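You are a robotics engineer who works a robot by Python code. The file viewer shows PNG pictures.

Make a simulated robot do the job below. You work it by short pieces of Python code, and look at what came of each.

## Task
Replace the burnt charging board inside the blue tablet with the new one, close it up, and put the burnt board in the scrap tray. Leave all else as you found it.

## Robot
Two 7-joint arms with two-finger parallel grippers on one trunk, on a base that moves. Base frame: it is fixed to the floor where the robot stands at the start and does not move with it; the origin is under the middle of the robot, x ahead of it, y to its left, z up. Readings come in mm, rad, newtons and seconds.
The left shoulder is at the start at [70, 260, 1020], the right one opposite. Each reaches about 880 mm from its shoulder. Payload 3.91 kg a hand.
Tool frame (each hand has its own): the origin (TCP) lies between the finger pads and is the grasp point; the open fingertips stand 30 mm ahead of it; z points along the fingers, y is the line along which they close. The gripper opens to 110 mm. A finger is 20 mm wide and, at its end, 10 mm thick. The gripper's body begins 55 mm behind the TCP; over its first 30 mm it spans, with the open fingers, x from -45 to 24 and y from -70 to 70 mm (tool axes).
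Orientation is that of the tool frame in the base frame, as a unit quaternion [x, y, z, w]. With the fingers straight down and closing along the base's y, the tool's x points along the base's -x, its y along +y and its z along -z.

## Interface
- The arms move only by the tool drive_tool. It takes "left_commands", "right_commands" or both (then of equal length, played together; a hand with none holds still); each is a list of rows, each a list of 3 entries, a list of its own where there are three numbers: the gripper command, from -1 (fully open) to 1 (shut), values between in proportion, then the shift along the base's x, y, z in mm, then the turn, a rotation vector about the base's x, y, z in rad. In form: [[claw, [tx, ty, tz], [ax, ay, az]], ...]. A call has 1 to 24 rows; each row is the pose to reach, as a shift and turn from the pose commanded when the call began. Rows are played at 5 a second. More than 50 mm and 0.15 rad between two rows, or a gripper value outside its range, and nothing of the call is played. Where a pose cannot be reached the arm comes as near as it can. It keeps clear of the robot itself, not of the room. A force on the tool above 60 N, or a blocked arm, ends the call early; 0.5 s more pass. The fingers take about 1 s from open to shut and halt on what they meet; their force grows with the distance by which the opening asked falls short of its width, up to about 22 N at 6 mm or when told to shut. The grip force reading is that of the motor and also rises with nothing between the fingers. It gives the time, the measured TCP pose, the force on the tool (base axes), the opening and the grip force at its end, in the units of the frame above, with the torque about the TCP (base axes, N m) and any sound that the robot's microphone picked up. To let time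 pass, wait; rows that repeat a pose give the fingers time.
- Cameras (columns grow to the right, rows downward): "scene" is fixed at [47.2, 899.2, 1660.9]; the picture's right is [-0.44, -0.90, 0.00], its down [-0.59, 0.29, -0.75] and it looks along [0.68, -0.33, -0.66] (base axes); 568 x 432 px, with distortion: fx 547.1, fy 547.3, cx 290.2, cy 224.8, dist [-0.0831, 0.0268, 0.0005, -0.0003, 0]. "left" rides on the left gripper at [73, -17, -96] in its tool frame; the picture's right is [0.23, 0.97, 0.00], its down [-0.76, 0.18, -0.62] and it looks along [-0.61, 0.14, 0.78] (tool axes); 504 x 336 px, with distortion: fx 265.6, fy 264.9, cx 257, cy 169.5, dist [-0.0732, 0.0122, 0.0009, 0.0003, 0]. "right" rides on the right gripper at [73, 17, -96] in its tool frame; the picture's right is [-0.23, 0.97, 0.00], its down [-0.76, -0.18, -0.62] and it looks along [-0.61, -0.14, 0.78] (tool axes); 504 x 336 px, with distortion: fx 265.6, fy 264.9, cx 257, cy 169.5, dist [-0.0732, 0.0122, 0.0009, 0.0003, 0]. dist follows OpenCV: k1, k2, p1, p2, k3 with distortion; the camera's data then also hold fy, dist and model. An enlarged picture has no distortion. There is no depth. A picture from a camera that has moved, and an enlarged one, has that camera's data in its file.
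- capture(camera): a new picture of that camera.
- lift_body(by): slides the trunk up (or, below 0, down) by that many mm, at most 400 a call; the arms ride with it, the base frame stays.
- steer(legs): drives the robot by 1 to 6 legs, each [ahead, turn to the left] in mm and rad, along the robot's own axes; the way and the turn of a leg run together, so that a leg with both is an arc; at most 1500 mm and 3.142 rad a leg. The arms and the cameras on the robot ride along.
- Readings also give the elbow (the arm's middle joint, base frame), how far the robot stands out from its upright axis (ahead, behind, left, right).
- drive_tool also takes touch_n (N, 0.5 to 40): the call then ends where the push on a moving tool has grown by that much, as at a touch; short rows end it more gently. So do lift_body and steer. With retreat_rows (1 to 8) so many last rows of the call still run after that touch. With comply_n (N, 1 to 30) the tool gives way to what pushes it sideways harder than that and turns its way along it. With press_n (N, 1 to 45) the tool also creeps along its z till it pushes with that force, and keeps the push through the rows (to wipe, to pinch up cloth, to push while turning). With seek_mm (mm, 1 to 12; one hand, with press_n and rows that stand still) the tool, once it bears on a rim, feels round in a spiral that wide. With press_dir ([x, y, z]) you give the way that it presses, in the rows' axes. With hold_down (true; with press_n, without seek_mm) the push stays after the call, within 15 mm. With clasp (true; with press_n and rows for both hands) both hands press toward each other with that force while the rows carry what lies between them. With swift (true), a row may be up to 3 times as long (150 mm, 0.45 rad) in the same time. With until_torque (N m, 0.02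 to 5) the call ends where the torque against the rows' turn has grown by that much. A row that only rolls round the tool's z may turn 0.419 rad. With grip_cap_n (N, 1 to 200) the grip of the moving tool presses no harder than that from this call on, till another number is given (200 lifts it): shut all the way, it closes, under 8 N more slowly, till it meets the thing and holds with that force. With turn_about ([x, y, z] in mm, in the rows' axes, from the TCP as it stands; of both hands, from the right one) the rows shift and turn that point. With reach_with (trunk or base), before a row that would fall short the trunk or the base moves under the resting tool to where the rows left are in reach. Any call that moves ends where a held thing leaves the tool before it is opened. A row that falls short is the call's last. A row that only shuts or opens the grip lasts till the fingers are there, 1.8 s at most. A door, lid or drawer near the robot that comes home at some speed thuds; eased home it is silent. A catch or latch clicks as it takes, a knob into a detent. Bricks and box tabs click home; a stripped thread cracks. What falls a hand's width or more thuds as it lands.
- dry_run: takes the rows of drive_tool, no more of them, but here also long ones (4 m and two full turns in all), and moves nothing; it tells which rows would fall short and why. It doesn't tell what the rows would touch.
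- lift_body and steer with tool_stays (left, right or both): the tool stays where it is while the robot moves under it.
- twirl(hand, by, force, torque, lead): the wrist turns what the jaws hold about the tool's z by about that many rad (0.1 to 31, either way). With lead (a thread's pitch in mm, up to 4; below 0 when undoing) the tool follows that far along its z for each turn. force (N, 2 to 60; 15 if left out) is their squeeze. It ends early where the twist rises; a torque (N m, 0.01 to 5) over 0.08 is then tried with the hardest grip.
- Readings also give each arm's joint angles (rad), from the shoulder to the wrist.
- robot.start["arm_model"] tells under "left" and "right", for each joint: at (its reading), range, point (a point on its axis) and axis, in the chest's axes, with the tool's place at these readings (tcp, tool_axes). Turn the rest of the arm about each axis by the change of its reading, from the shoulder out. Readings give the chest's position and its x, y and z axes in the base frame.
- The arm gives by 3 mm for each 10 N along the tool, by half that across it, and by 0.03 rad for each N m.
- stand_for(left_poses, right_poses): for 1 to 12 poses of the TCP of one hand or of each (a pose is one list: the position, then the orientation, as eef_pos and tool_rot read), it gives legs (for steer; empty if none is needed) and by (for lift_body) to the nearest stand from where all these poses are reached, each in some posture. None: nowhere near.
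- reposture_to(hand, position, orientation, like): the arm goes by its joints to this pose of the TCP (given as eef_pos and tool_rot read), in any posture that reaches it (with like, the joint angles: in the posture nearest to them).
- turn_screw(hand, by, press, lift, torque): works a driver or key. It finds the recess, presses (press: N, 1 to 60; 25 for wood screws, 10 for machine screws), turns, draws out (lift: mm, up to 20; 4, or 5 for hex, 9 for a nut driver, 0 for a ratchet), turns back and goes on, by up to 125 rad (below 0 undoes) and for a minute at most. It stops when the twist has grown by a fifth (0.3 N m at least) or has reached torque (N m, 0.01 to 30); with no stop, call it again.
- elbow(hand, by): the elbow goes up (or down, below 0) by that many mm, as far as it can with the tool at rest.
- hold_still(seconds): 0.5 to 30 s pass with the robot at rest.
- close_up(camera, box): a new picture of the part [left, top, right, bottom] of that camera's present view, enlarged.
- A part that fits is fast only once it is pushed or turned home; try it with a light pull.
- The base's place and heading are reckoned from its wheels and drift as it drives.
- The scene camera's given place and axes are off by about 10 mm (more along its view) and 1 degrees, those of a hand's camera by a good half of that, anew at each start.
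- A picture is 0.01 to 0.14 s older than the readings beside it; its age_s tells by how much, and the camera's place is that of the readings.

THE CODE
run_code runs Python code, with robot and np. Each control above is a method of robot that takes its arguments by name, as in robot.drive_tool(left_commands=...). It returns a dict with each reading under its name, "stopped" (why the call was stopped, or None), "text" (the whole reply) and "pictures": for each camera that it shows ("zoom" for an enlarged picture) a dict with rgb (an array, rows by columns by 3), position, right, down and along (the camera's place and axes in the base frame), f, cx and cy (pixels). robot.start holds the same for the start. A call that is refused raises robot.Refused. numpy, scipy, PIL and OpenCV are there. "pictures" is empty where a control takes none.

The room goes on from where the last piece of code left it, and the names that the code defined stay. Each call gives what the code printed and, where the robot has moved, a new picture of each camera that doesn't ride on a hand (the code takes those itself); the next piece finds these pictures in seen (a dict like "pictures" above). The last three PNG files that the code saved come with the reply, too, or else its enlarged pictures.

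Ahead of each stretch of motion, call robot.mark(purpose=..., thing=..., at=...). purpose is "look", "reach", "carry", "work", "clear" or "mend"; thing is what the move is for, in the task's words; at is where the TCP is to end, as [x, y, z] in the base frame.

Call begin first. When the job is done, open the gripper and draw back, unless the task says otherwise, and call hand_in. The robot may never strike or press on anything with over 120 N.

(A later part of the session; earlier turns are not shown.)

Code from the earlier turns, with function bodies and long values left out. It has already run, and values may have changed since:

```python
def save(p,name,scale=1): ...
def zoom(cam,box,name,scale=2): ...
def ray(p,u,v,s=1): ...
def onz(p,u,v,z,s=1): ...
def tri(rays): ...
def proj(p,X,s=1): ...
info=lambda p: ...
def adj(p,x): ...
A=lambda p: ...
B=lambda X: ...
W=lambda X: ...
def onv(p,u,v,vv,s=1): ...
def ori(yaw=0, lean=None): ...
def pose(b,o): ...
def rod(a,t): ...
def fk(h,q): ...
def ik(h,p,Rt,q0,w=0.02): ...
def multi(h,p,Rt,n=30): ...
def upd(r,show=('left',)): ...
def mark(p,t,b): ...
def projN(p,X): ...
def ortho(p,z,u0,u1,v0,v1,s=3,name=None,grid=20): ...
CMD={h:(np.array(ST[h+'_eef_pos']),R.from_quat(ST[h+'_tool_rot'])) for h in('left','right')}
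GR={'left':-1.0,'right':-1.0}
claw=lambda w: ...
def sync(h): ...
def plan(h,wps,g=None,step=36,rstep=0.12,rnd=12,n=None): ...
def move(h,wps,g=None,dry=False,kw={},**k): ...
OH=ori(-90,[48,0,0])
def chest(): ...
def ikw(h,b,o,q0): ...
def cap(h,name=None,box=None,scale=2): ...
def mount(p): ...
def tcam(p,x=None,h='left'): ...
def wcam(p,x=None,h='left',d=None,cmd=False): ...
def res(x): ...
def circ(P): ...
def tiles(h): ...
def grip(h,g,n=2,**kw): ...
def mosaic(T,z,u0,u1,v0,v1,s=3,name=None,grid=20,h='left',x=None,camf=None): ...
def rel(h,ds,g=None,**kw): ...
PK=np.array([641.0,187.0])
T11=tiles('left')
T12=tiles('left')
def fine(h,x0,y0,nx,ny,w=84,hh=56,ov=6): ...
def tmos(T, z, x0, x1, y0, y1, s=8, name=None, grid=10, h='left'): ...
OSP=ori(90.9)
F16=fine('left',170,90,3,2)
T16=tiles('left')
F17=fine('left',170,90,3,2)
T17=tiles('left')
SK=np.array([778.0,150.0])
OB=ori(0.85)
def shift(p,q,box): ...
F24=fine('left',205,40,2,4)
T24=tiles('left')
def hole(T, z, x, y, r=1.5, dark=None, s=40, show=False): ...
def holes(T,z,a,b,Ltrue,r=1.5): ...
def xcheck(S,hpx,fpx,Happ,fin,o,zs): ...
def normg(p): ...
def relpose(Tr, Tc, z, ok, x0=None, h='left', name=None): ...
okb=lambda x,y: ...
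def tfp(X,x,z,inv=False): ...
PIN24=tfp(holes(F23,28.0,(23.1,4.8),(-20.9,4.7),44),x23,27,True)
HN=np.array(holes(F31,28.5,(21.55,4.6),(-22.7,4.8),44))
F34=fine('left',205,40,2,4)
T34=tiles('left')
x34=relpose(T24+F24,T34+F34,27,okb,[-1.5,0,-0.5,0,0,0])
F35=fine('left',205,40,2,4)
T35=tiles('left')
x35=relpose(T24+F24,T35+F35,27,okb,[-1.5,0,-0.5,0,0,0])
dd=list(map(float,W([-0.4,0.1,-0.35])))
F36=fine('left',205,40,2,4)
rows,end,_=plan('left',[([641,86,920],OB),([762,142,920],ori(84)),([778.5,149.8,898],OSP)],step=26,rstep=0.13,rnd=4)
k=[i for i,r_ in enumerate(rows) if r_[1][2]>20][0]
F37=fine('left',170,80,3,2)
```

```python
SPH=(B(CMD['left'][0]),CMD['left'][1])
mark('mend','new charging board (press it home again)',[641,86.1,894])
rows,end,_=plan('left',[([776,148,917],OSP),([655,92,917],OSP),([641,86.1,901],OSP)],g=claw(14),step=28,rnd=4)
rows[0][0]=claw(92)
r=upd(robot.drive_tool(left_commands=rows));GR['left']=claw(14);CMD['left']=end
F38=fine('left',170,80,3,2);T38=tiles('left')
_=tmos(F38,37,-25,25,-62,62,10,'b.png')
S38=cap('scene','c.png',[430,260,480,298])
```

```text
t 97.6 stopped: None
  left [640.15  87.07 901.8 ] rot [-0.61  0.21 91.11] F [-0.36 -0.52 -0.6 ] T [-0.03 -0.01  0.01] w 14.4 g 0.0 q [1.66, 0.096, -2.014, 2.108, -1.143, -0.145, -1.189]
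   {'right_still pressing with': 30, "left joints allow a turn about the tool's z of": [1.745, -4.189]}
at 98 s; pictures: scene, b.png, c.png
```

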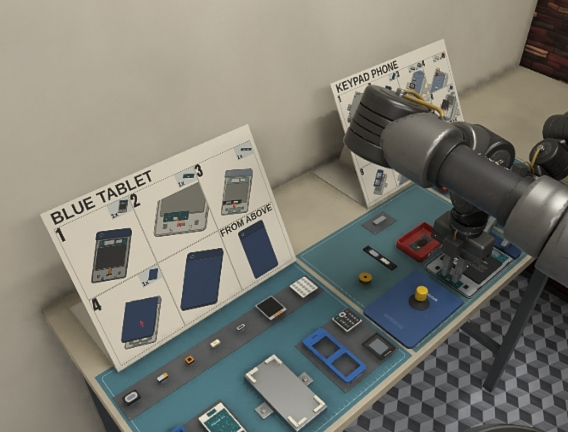

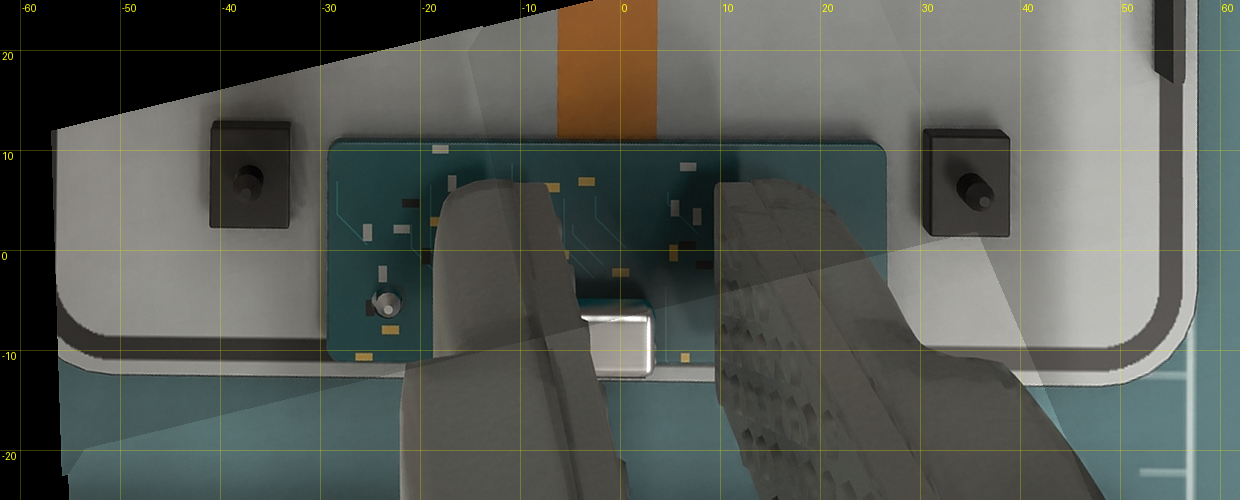

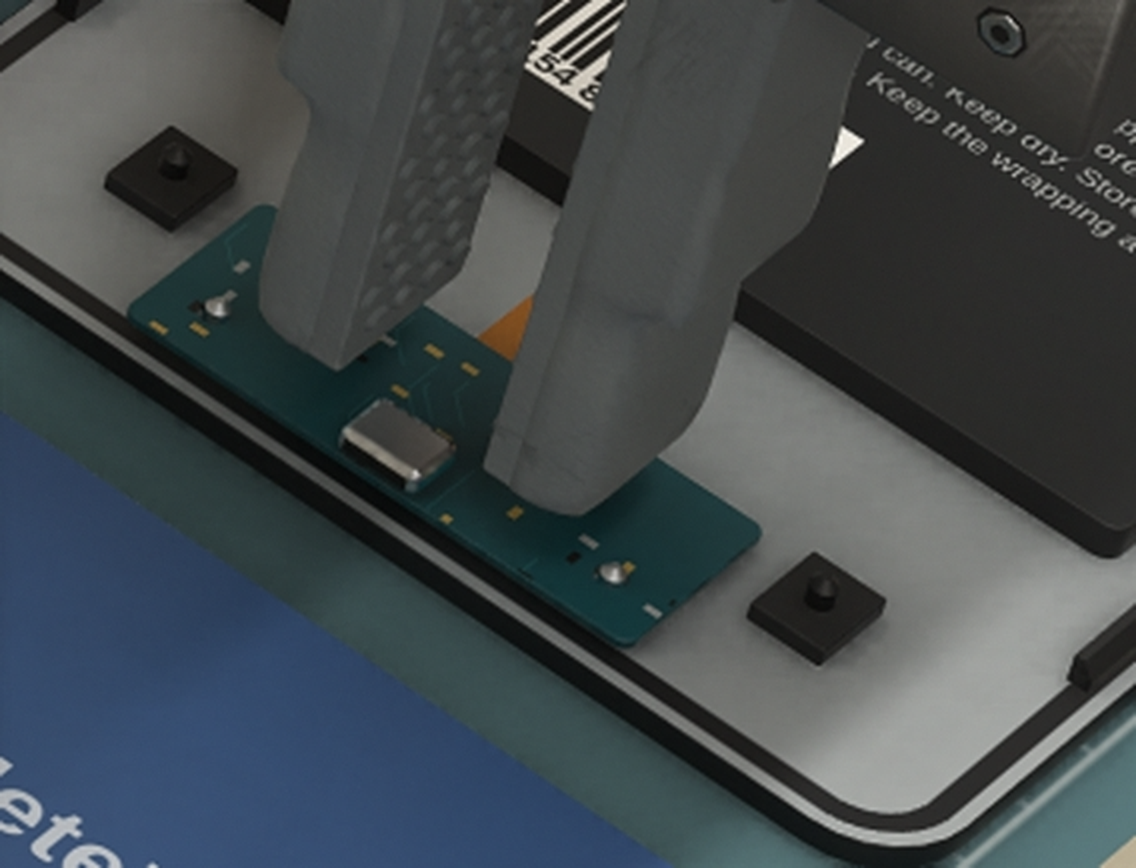

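```python
r=rel('left',[[0.6,0,-1.5],[0.9,0,-3.8],[0.9,0,-5.8],[0.9,0,-7.1],[0.9,0,-8.1],[0.9,0,-9.0],[0.9,0,-9.8]])
F39=fine('left',170,80,3,2);T39=tiles('left')
_=tmos(F39,30,-25,25,-62,62,10,'b.png')
S39=cap('scene','c.png',[430,260,480,298])
```

```text
t 99.2 stopped: None
  left [641.95  85.32 895.9 ] rot [-0.49  0.2  91.27] F [0.52 2.97 9.1 ] T [ 0.17  0.1  -0.02] w 14.4 g 0.0 q [1.644, 0.094, -2.021, 2.089, -1.141, -0.152, -1.206]
   {'right_still pressing with': 30, "left joints allow a turn about the tool's z of": [1.745, -4.189]}
at 99 s; pictures: scene, b.png, c.png
```

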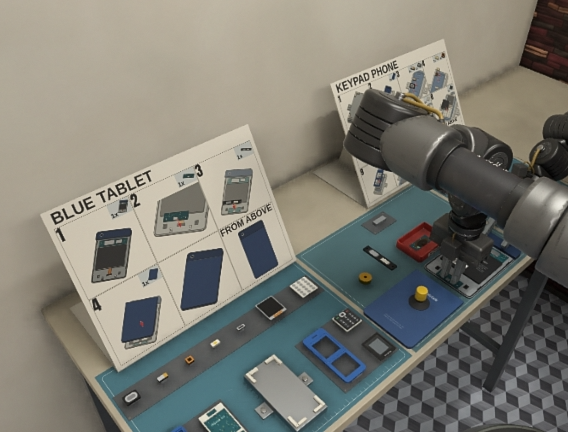

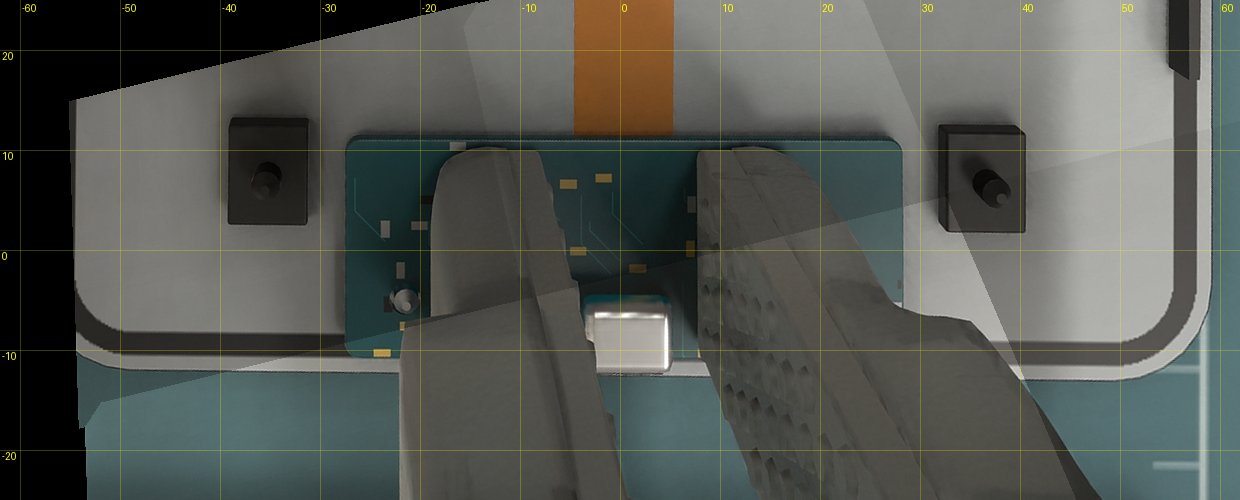

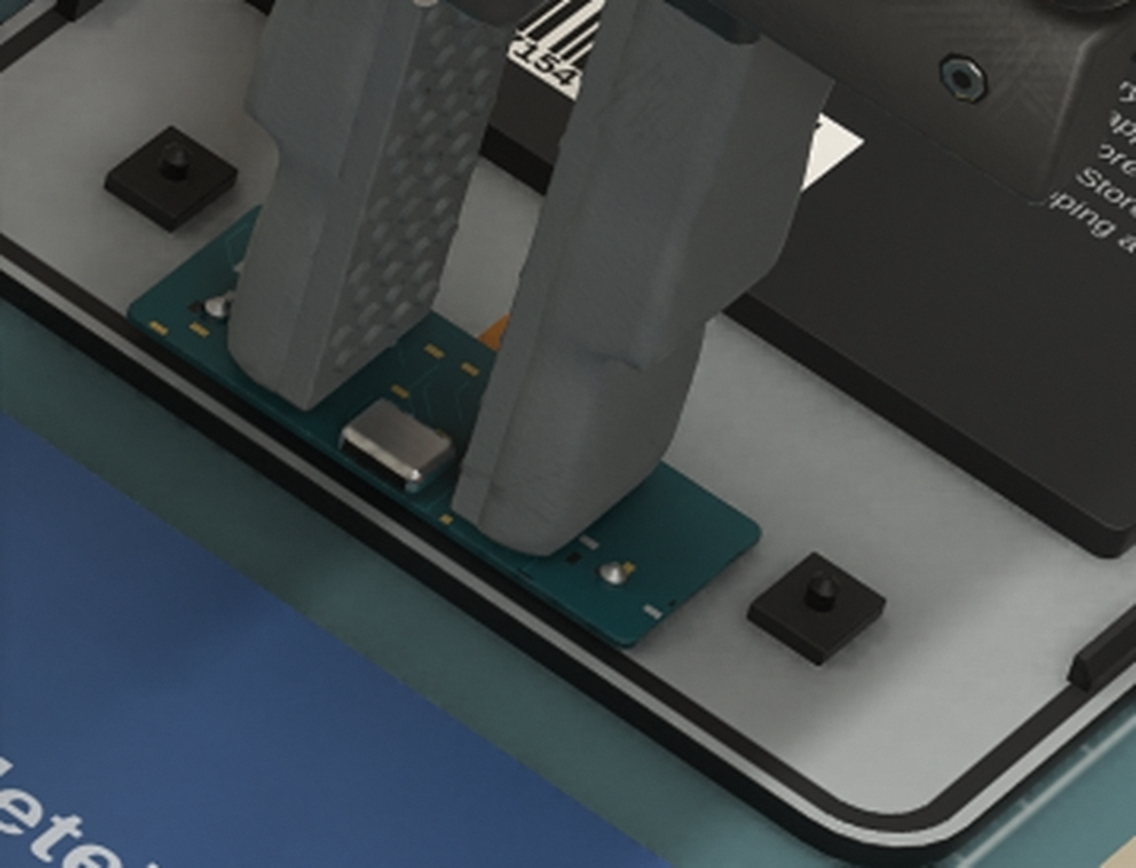

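```python
SG=np.array([778.7,148.6,889.0])
mark('reach','speaker bar',SG)
rows,end,_=plan('left',[([642,86,918],OSP),([768,143,918],OSP),(SG+[0,0,10],OSP),(SG,OSP)],step=24,rnd=3)
k=[i for i,r_ in enumerate(rows) if r_[1][2]>20][0]
for r_ in rows[k+1:]: r_[0]=claw(93)
print([round(r_[1][2],1) for r_ in rows])
r=upd(robot.drive_tool(left_commands=rows));GR['left']=claw(93);CMD['left']=end
F40=fine('left',170,90,3,2)
_=tmos(F40,27,-25,25,-62,62,10,'b.png')
S40=cap('scene','c.png',[345,225,415,280])
```

```text
[7.3, 21.9, 26.8, 26.8, 26.8, 26.8, 26.8, 26.8, 17.9, 5.1, -2.2]
t 101.6 stopped: None
  left [779.33 147.83 889.6 ] rot [-0.45  0.45 91.02] F [-0.32 -0.01 -0.6 ] T [-0.01 -0.05 -0.02] w 92.6 g 0.1 q [1.658, 0.243, -2.082, 1.662, -1.065, 0.045, -1.745]
   {'right_still pressing with': 30, "left joints allow a turn about the tool's z of": [1.396, -4.887]}
at 102 s; pictures: scene, b.png, c.png
```

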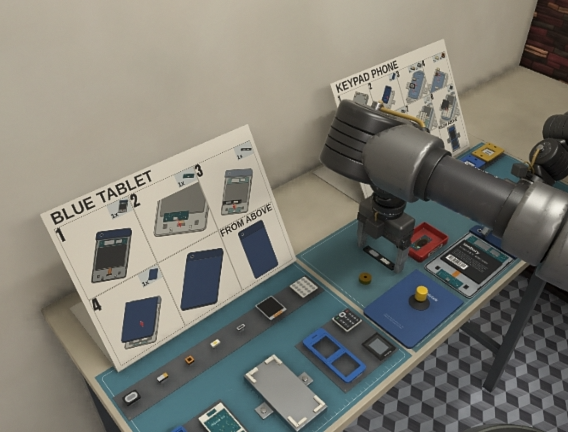

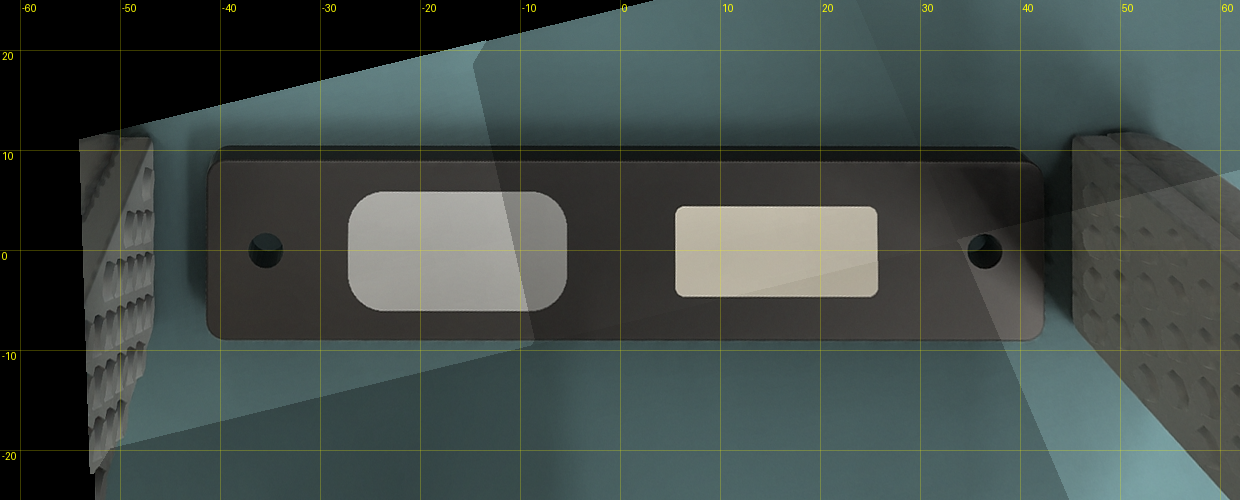

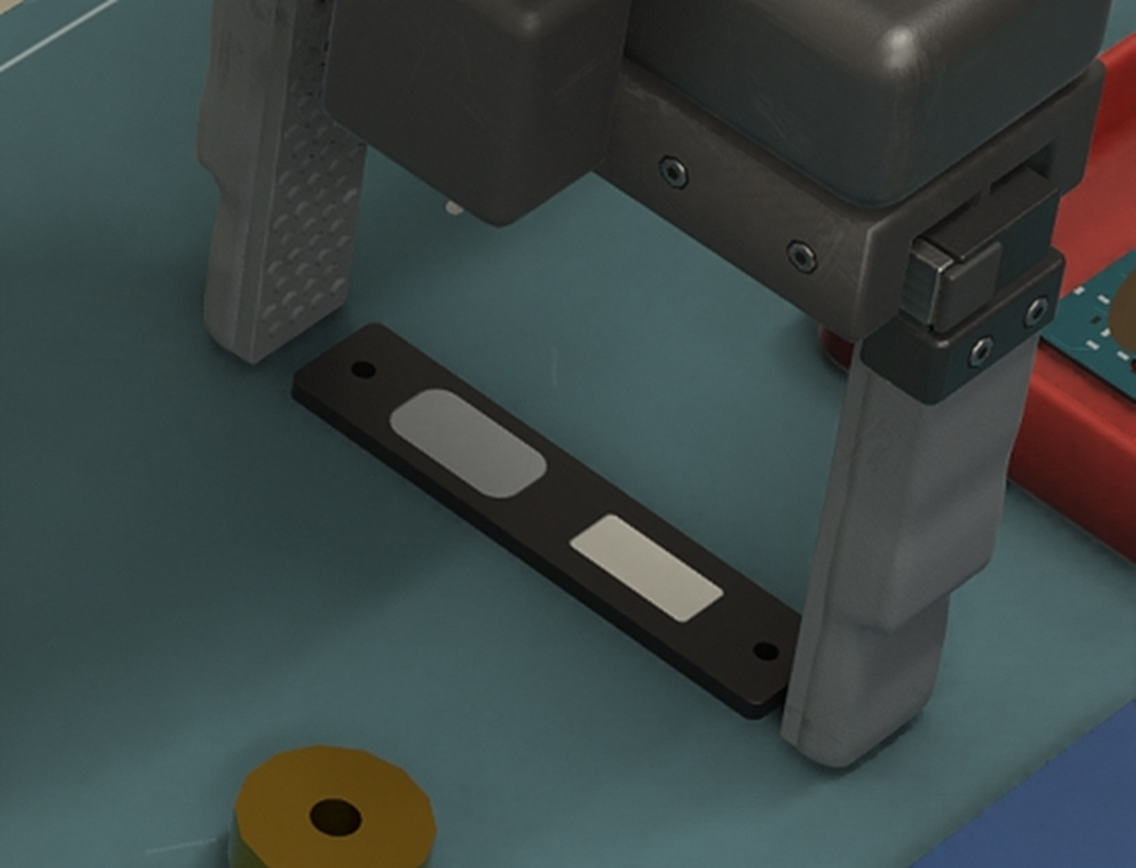

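```python
grip('left',1)
OS2=ori(90.25)
mark('carry','speaker bar',[641.5,79,894.5])
move('left',[([778,148,917],OSP),([652,84,917],OS2),([641.5,79,908],OS2),([641.5,79,900.3],OS2)],step=22,rnd=3)
F41=fine('left',170,90,3,2);T41=tiles('left')
_=tmos(F41,27,-25,25,-62,62,10,'b.png')
S41=cap('scene','c.png',[420,250,490,305])
oks=lambda x,y:(x>14 and abs(y)<56)
x41=relpose(T17+F17,T41+F41,31,oks,[0,0,2,0,0,0]);x17=relpose(T16+F16,T17+F17,26,oks,[0,0,5,0,0,0])
```

```text
t 102.8 stopped: None
  left [779.56 147.55 889.6 ] rot [-0.47  0.32 91.02] F [ 0.01 -0.32  1.5 ] T [-0.01  0.05 -0.01] w 83.5 g 21.7 q [1.658, 0.241, -2.084, 1.658, -1.066, 0.044, -1.744]
   {'left_mean force': [-0.25, -0.02, 0.41], 'right_mean force': [-0.14, -0.28, 29.56], 'right_still pressing with': 30, "left joints allow a turn about the tool's z of": [1.396, -4.887]}
t 105.4 stopped: None
  left [641.66  77.3  900.8 ] rot [-0.31  0.56 90.63] F [-0.49 -0.28  0.  ] T [-0.02 -0.    0.01] w 83.5 g 21.5 q [1.648, 0.08, -2.007, 2.084, -1.145, -0.138, -1.203]
   {'right_still pressing with': 30, "left joints allow a turn about the tool's z of": [1.745, -4.189]}
n 151 inl 151 med 0.14 t [-2.57 -1.44  2.75] deg [ 0.18 -0.17 -0.14]
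n 153 inl 153 med 0.12 t [-0.43  0.67  4.21] deg [-0.18 -0.01  0.01]
at 105 s; pictures: scene, b.png, c.png
```

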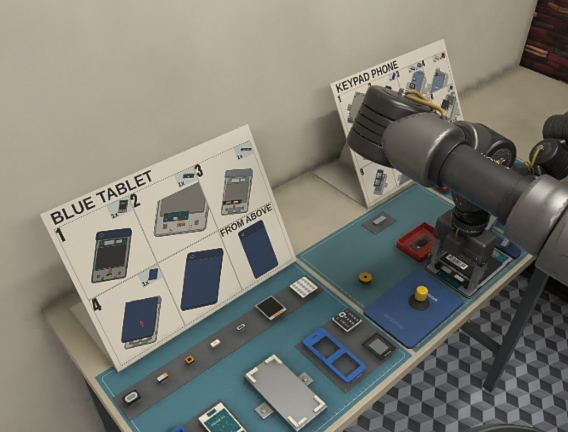

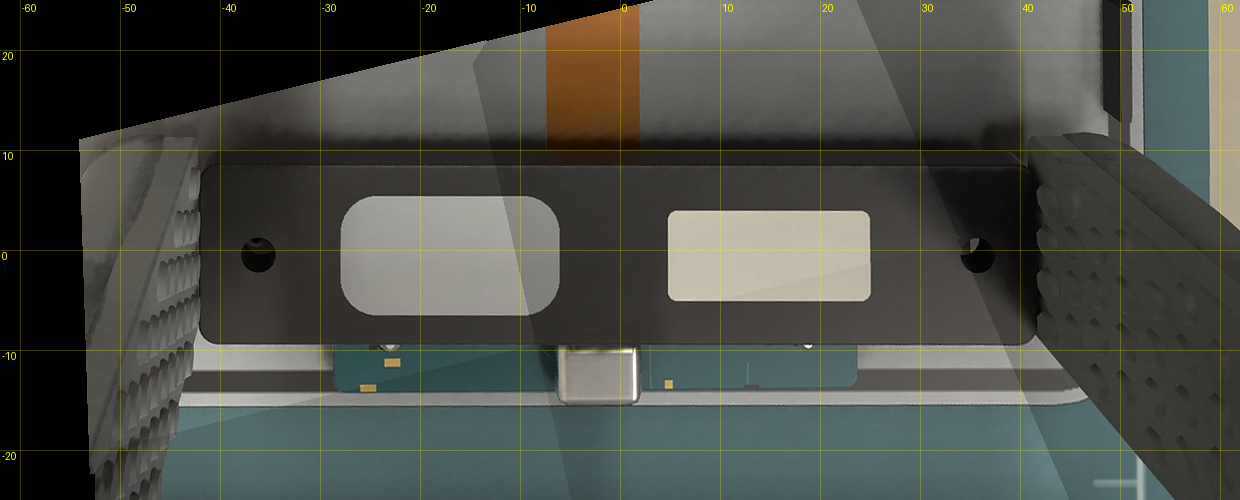

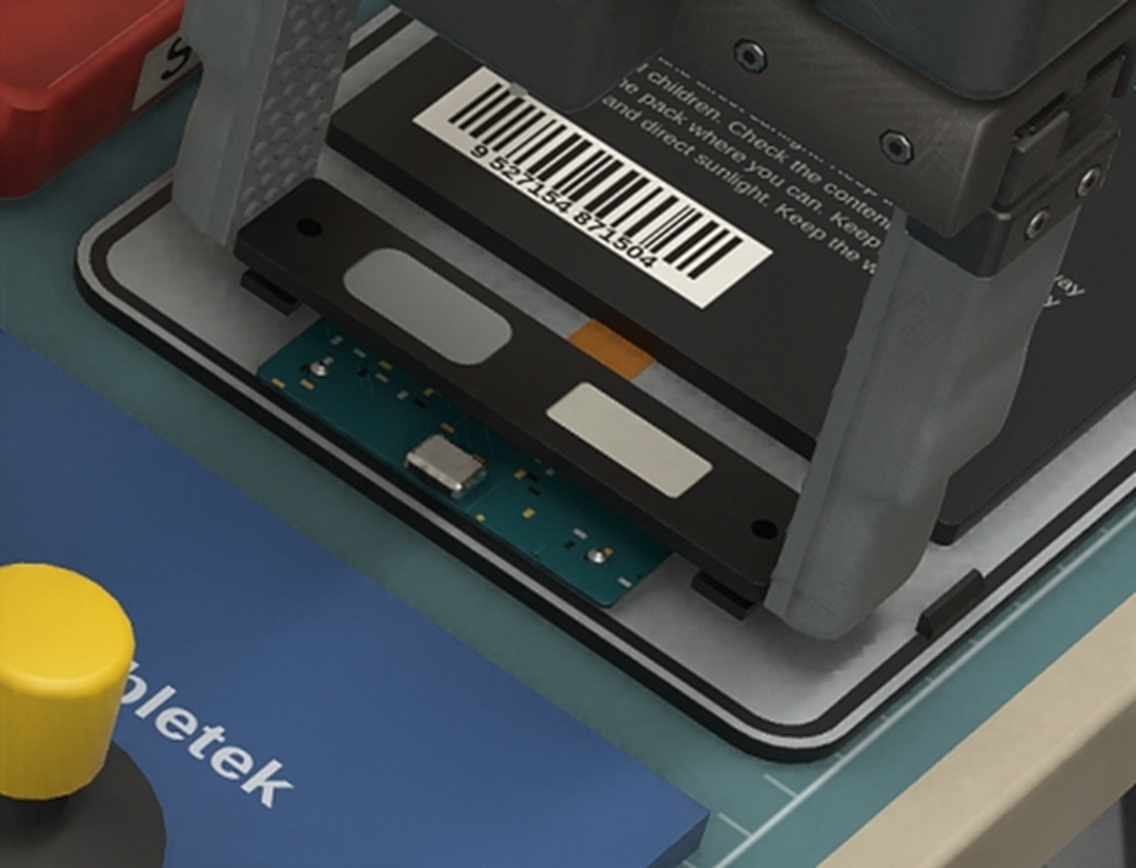

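```python
SP16=np.array(holes(F17,24.4,(1.8,-36.1),(1.8,35.5),72,1.72))
HS=np.array(holes(F41,27,(-0.5,-36.15),(-0.55,35.8),72,1.72))
err=tfp(tfp(SP16,x17,26),x41,31)-HS;print(err)
d=B(OS2.apply(err.mean(0)));print(d)
assert np.abs(d[:2]).max()<2.5 and -6<d[2]<-4
r=rel('left',[[d[0]*.7,d[1]*.7,-0.7],[d[0],d[1],-1.9]])
F42=fine('left',170,90,3,2);T42=tiles('left')
x42=relpose(T16+F16,T42+F42,26,oks,[-2,0,5,0,0,0]);print(tfp(SP16,x42,26)-HS)
_=tmos(F42,27,-25,25,-62,62,10,'b.png')
S42=cap('scene','c.png',[420,250,490,305])
```

```text
app [  1.81 -36.17   1.73] [ 1.78 35.47  1.73] L 71.633 true [  1.47 -36.23  25.02] [ 1.43 35.77 25.02]
app [ -0.46 -36.21   1.74] [-0.53 35.71  1.74] L 71.913 true [ -0.54 -36.22  27.15] [-0.61 35.78 27.15]
[[-1.07 -0.78  4.84]
 [-0.87 -0.78  4.84]]
[ 0.78  0.97 -4.84]
t 105.9 stopped: None
  left [640.68  77.88 900.1 ] rot [-0.31  0.56 90.63] F [-0.14  0.25  0.  ] T [-0.   -0.01  0.02] w 83.5 g 22.0 q [1.648, 0.084, -2.007, 2.084, -1.145, -0.14, -1.208]
   {'right_still pressing with': 30, "left joints allow a turn about the tool's z of": [1.745, -4.189]}
n 150 inl 150 med 0.21 t [-1.84 -0.14  6.57] deg [ 0.   -0.21 -0.13]
[[ 0.09 -0.16  4.45]
 [ 0.28 -0.16  4.45]]
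at 106 s; pictures: scene, b.png, c.png
```

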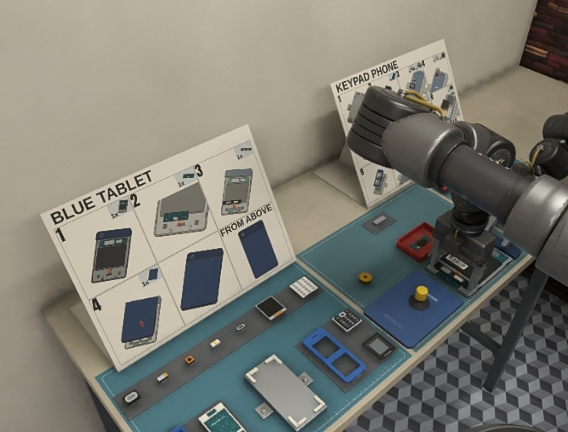

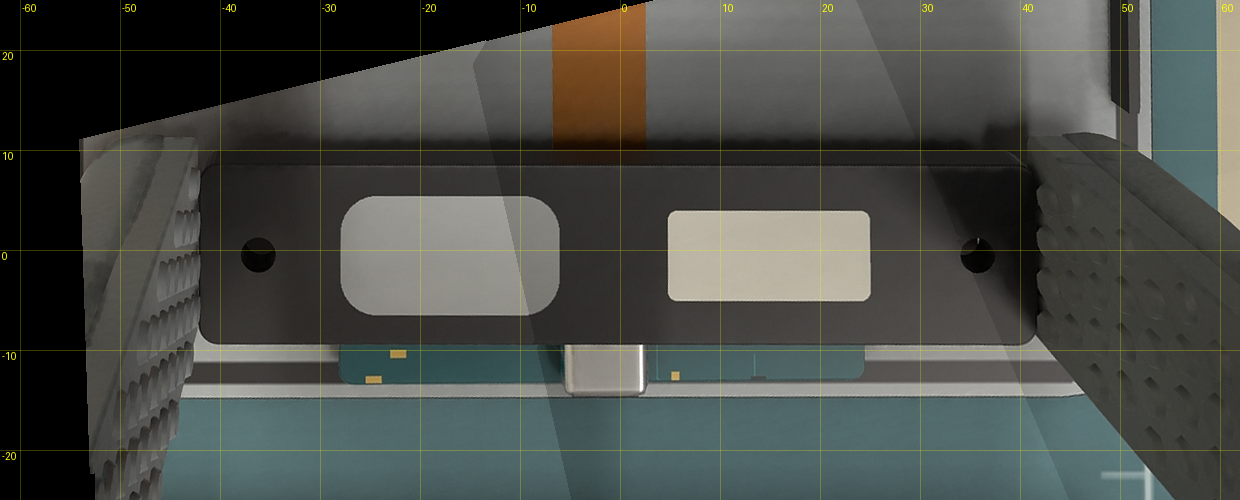

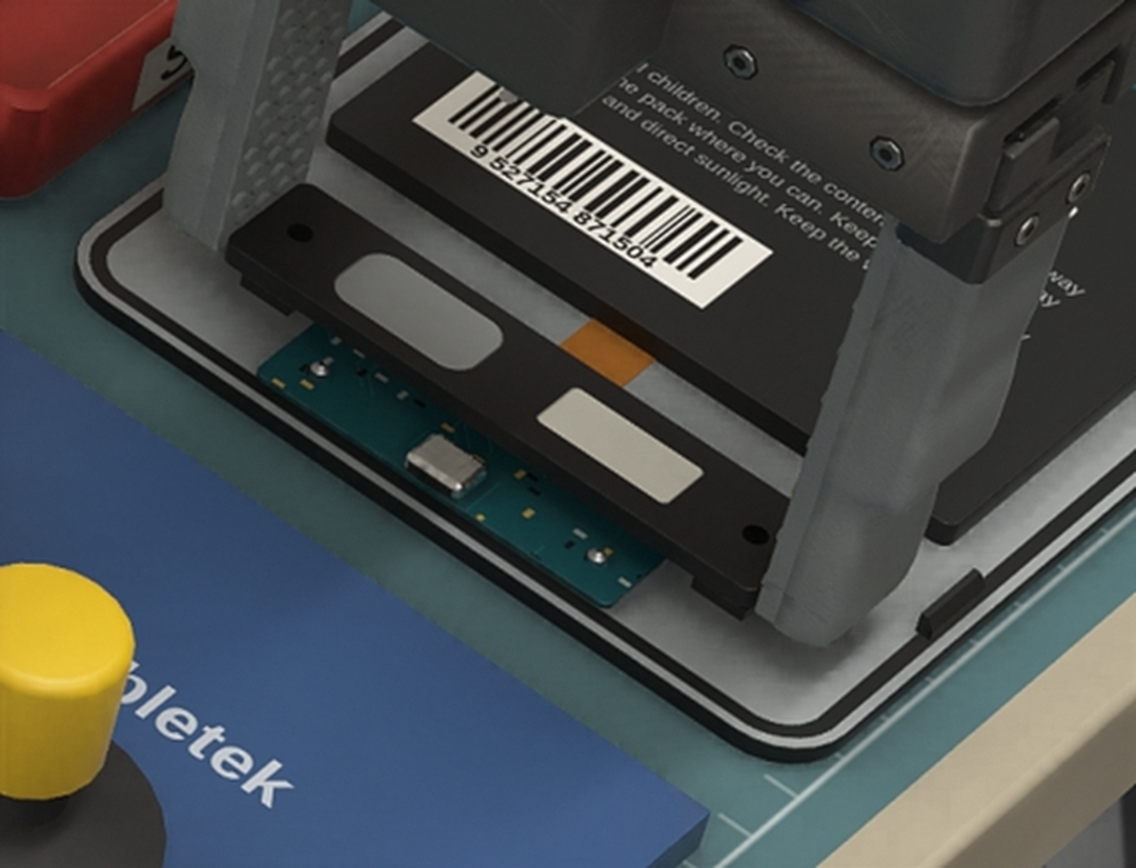

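```python
mark('work','speaker bar (press it home)',[642.3,79.8,894])
r=rel('left',[[0,-0.15,z] for z in(-0.9,-2,-3,-4,-4.8,-5.6,-6.3,-6.8)])
F43=fine('left',170,90,3,2);T43=tiles('left')
x43=relpose(T16+F16,T43+F43,26,oks,[-2,0,2,0,0,0]);print(tfp(SP16,x43,26)-HS)
_=tmos(F43,27,-25,25,-62,62,10,'b.png')
S43=cap('scene','c.png',[420,250,490,305])
```

```text
t 107.6 stopped: None
  left [641.17  78.89 895.5 ] rot [-0.45  0.45 90.63] F [-2.22 -1.24  6.4 ] T [0.06 0.04 0.  ] w 83.5 g 21.5 q [1.637, 0.084, -2.014, 2.073, -1.141, -0.148, -1.218]
   {'right_still pressing with': 30, "left joints allow a turn about the tool's z of": [1.745, -4.189], 'heard': 'snap'}
n 153 inl 153 med 0.13 t [-2.02  0.03  2.15] deg [ 0.03 -0.19 -0.11]
[[-0.07  0.02  0.01]
 [ 0.1   0.02  0.05]]
at 108 s; pictures: scene, b.png, c.png
```

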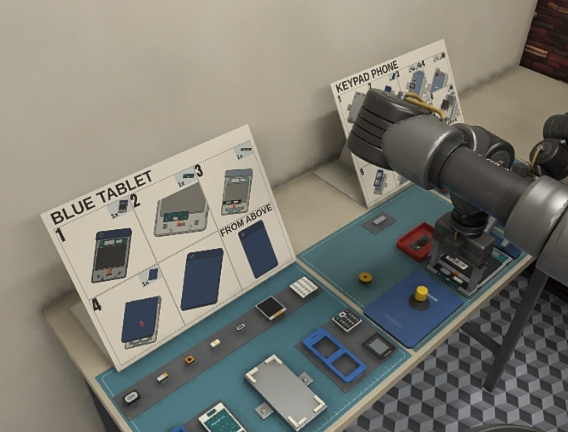

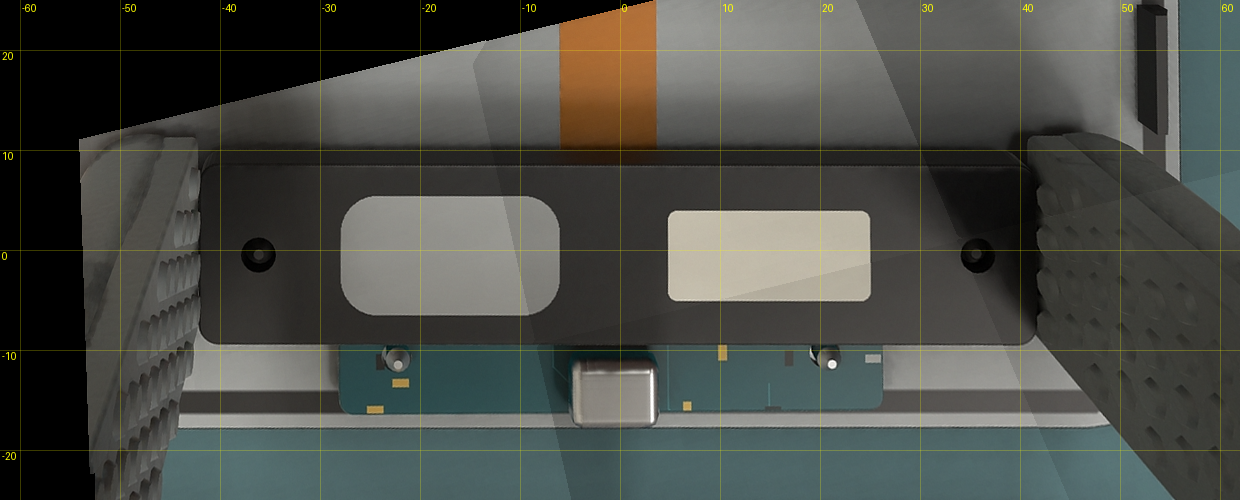

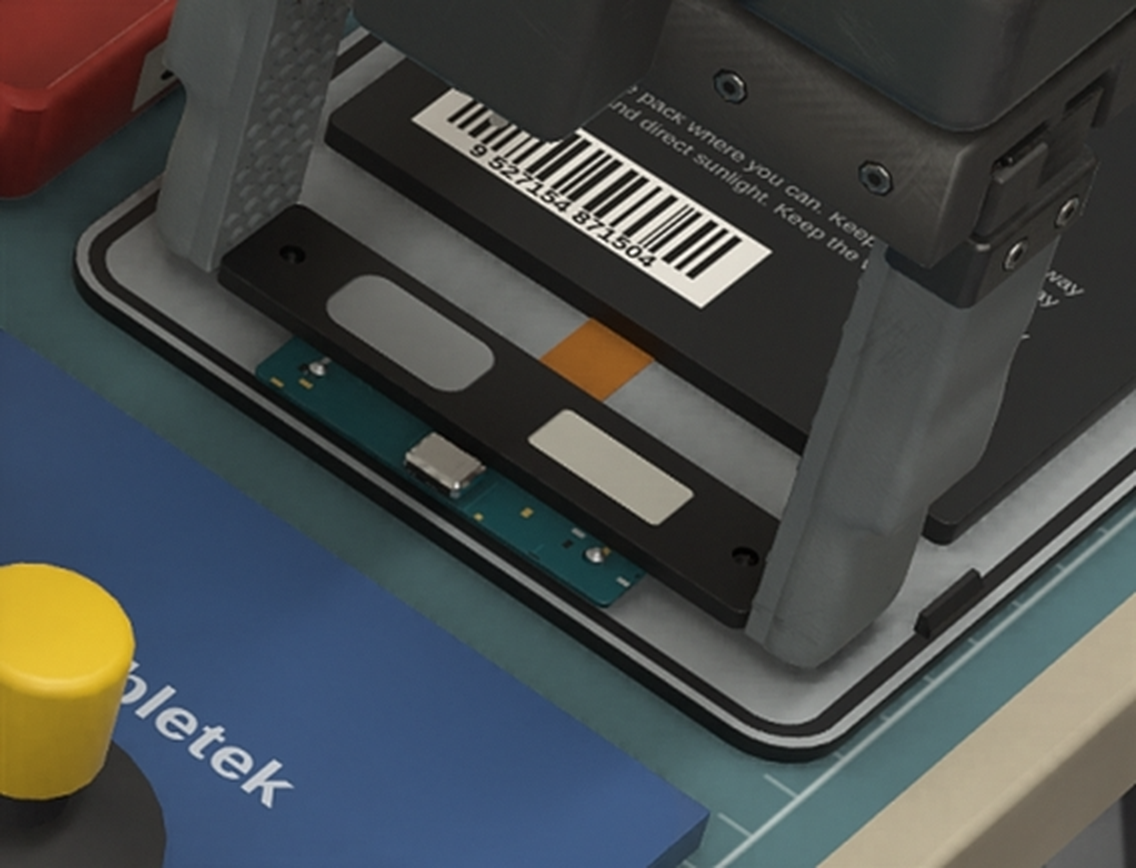

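```python
mark('clear','speaker bar',[642,80,940])
dd=list(map(float,W([-0.3,-0.15,1.3])))
r=upd(robot.drive_tool(left_commands=[[1,dd,[0,0,0]],[claw(88.5),dd,[0,0,0]]]));GR['left']=claw(88.5);CMD['left']=(CMD['left'][0]+dd,CMD['left'][1])
assert 'heard' not in r
mark('reach','suction cup on the cover',[*PK,907])
rows,end,_=plan('left',[([642,82,940],ori(85)),([*PK,944],ori(0)),([*PK,916],ori(0))],step=26,rstep=0.13,rnd=3)
k=[i for i,r_ in enumerate(rows) if r_[1][2]>20][0]
for r_ in rows[k:]: r_[0]=claw(38)
sync('right');p0=B(CMD['right'][0])-[0,1.5,6];CMD['right']=(W(p0),OH)
rr_,endr,_=plan('right',[(p0+[0,-4,14],OH),([640,-150,970],OH)],step=26,rnd=2,n=len(rows))
print(len(rows),robot.dry_run(left_commands=rows,right_commands=rr_)['text'])
r=upd(robot.drive_tool(left_commands=rows,right_commands=rr_),('left','right'));GR['left']=claw(38);CMD['left']=end;CMD['right']=endr
T44=tiles('left');L44=cap('left','a.png')
S44=cap('scene','c.png',[430,230,530,310])
okc=lambda x,y:(x>-50) and 32<abs(y) and -66<y<97 and x<58
x44=relpose(T12,T44,42.3,okc,[0,0,9,0,0,0])
```

```text
t 108.3 stopped: None
  left [644.35  77.99 894.1 ] rot [-0.45  0.45 90.44] F [ 0.42  0.4  -0.2 ] T [ 0.01 -0.    0.01] w 88.8 g 0.1 q [1.634, 0.084, -2.016, 2.07, -1.141, -0.15, -1.222]
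   {'right_still pressing with': 30, "left joints allow a turn about the tool's z of": [1.745, -4.189]}
17 every row is in reach
t 112.9 stopped: None
  left [642.15 186.76 917.6 ] rot [-0.07  0.36  0.15] F [0.54 0.06 0.5 ] T [0.02 0.01 0.  ] w 38.0 g 0.1 q [1.735, 0.372, -2.093, 2.271, -1.11, -0.161, -2.92]
  right [ 638.47 -149.53  964.7 ] rot [ 37.28  37.38 -84.43] F [-0.47 -0.18 -0.9 ] T [0.   0.01 0.03] w 40.0 g 0.1 q [1.239, 1.07, -1.585, 2.335, -0.667, -0.01, -2.004]
   {"left joints allow a turn about the tool's z of": [0.0, -5.934], "right joints allow a turn about the tool's z of": [4.887, -0.873]}
n 55 inl 44 med 0.11 t [-0.56  0.19 10.76] deg [-0.14 -0.16 -0.07]
at 113 s; pictures: scene, a.png, c.png
```

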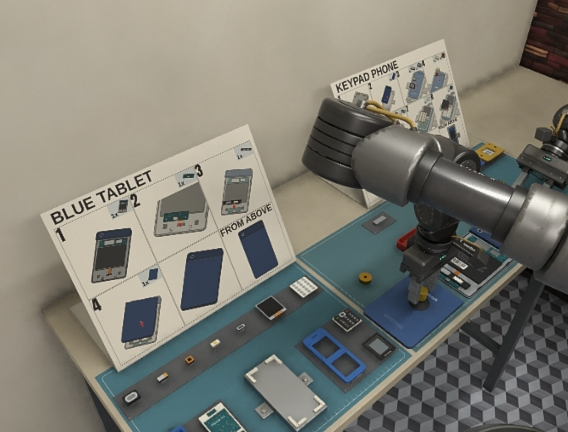

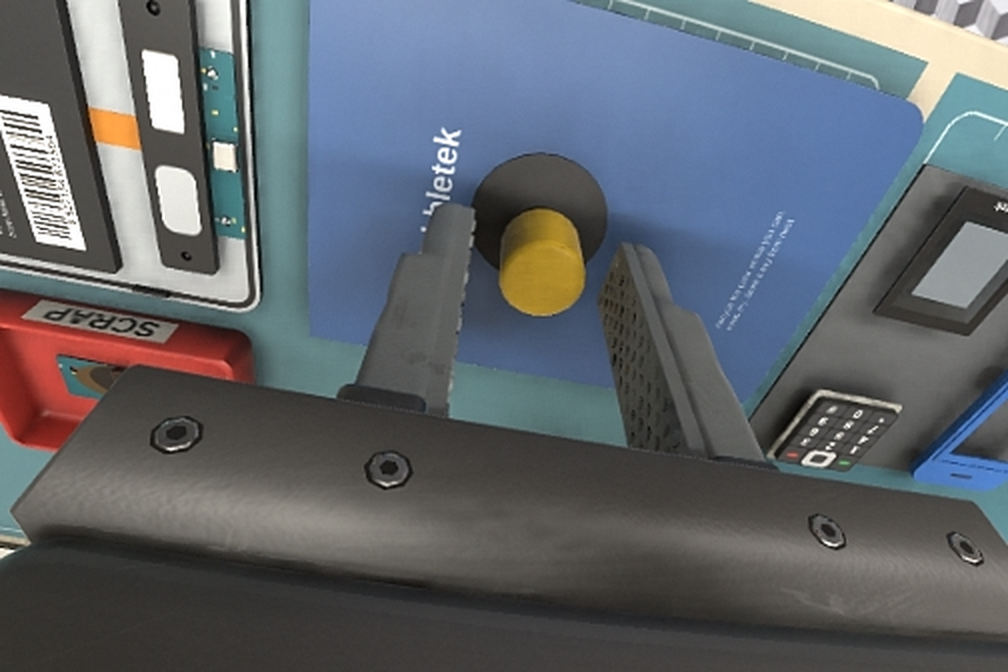

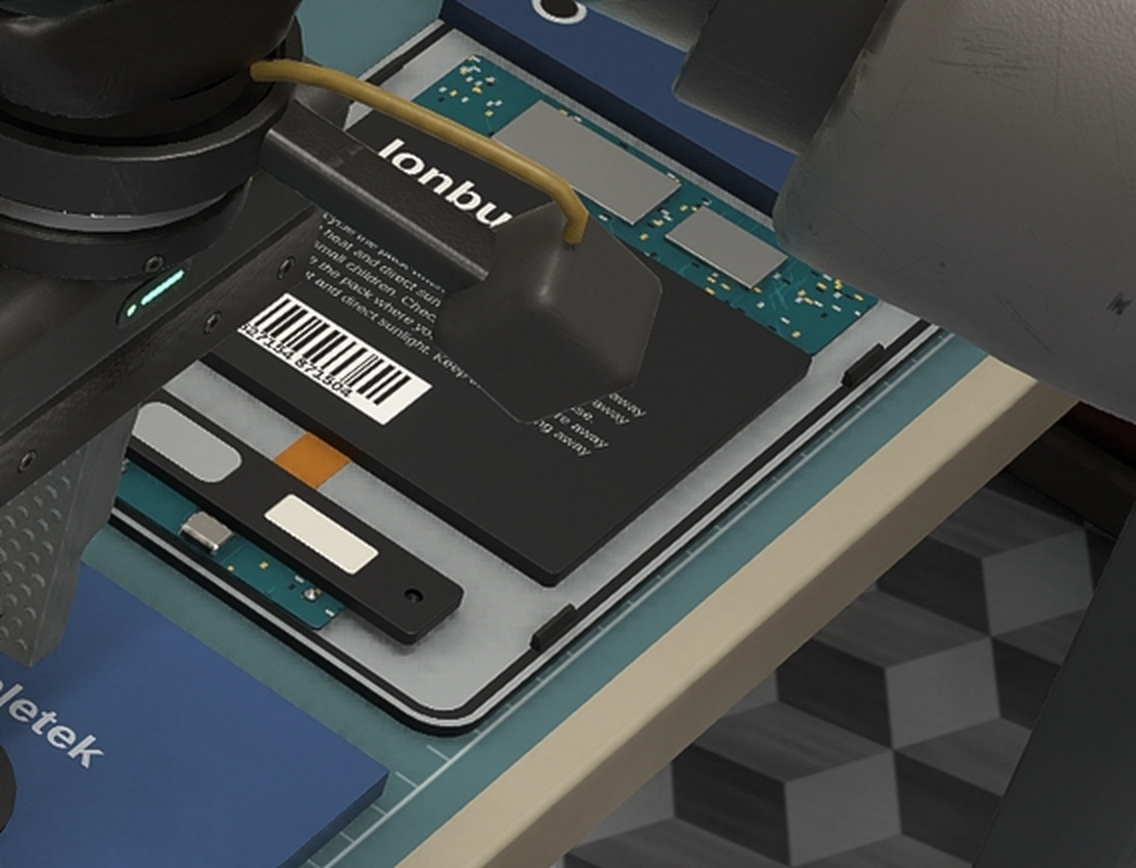

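```python
r=rel('left',[[0.3,0.1,-3],[0.5,0.2,-7.5],[0.5,0.2,-10.7]])
grip('left',1)
mark('carry','tablet cover',[642,0,910])
okc2=lambda x,y:(-40<x<40) and (24<abs(y)) and -60<y<90
p=B(CMD['left'][0]);move('left',[(p+[0,0,12],None)],step=8)
T45=tiles('left');L45=cap('left','a.png')
x45=relpose(T11,T45,41,okc2)
```

```text
t 113.8 stopped: None
  left [642.11 186.25 907.1 ] rot [-0.07  0.36  0.15] F [-0.71 -0.32  0.3 ] T [-0.01  0.01  0.01] w 38.0 g 0.1 q [1.707, 0.368, -2.101, 2.253, -1.107, -0.185, -2.936]
   {"left joints allow a turn about the tool's z of": [0.0, -5.934]}
t 114.8 stopped: None
  left [642.27 186.1  907.  ] rot [-0.07  0.36  0.15] F [-0.76  0.63 -0.3 ] T [ 0.01 -0.02 -0.01] w 20.2 g 22.3 q [1.707, 0.368, -2.101, 2.251, -1.107, -0.185, -2.936]
   {'left_mean force': [-0.12, -0.11, -0.27], 'right_mean force': [-0.06, 0.04, -0.06], "left joints allow a turn about the tool's z of": [0.0, -5.934]}
t 116.1 stopped: None
  left [642.15 186.76 920.1 ] rot [-0.07  0.36  0.15] F [-0.23  0.27 -0.9 ] T [ 0.01 -0.    0.01] w 20.2 g 21.8 q [1.733, 0.374, -2.087, 2.272, -1.115, -0.161, -2.92]
   {"left joints allow a turn about the tool's z of": [0.0, -5.934]}
n 87 inl 79 med 0.03 t [-0.22  0.05 -0.4 ] deg [-0.11 -0.13 -0.11]
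at 116 s; pictures: scene, a.png
```

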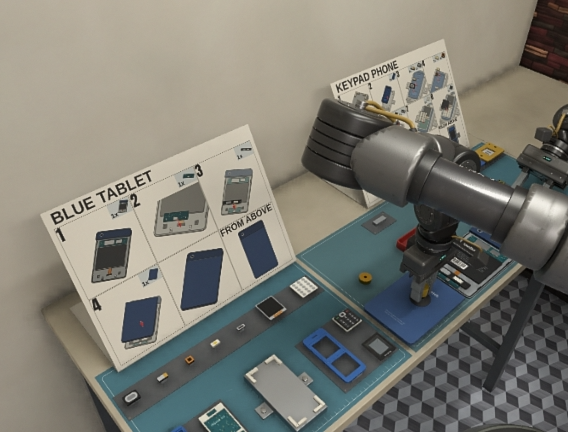

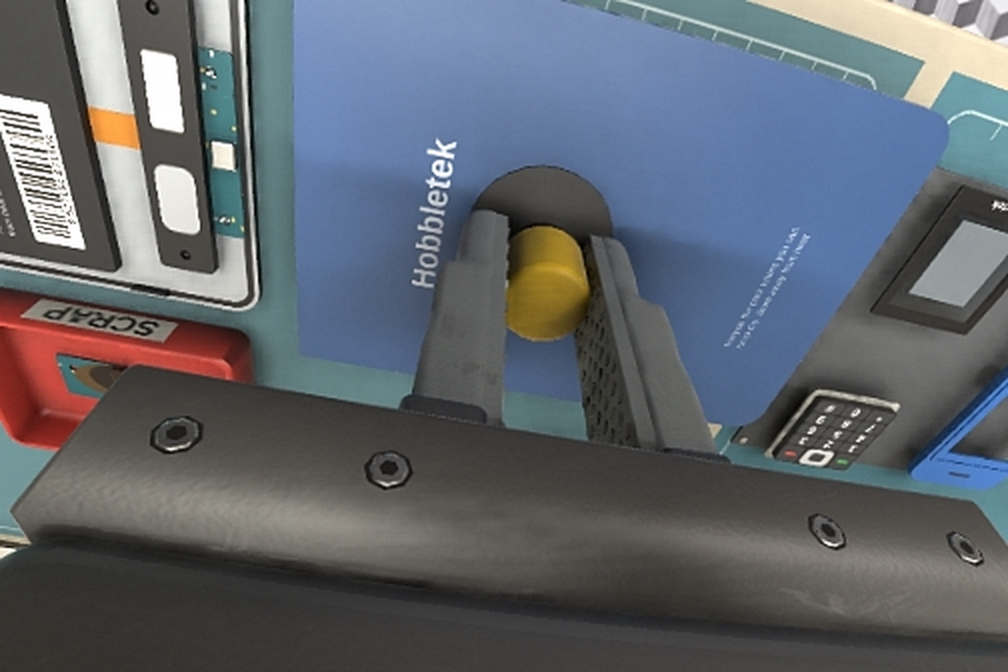

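```python
xt=relpose(T11,T45,48,lambda x,y:y<-85 and x>-52,[0,0,3,0,0,0])
xb=relpose(T11,T45,50,lambda x,y:(y>112 and x>-85) or (y<-80 and -88<x<-66) or (x>62 and y>0),[0,0,3,0,0,0])
OC=ori(-0.65)
move('left',[([641.5,172,934],ori(0)),([641.8,12,934],OC),([641.8,0,919.5],OC)],step=22,rnd=3)
T46=tiles('left');L46=cap('left','a.png');R46=cap('right','b.png');TR46=tiles('right')
S46=cap('scene','c.png',[425,240,505,300])
```

```text
n 95 inl 81 med 0.21 t [-2.03  0.38  2.04] deg [-0.11  0.08  0.4 ]
n 91 inl 63 med 0.45 t [1.7  0.74 2.  ] deg [-0.13 -0.02  0.32]
t 119.1 stopped: None
  left [642.87  -1.07 920.9 ] rot [-0.04  0.58 -0.32] F [ 0.14 -0.25 -0.2 ] T [-0.02  0.01  0.  ] w 20.2 g 22.3 q [1.707, -0.124, -1.962, 1.927, -1.14, -0.003, -2.726]
   {"left joints allow a turn about the tool's z of": [0.349, -5.76]}
at 119 s; pictures: scene, a.png, b.png, c.png
```

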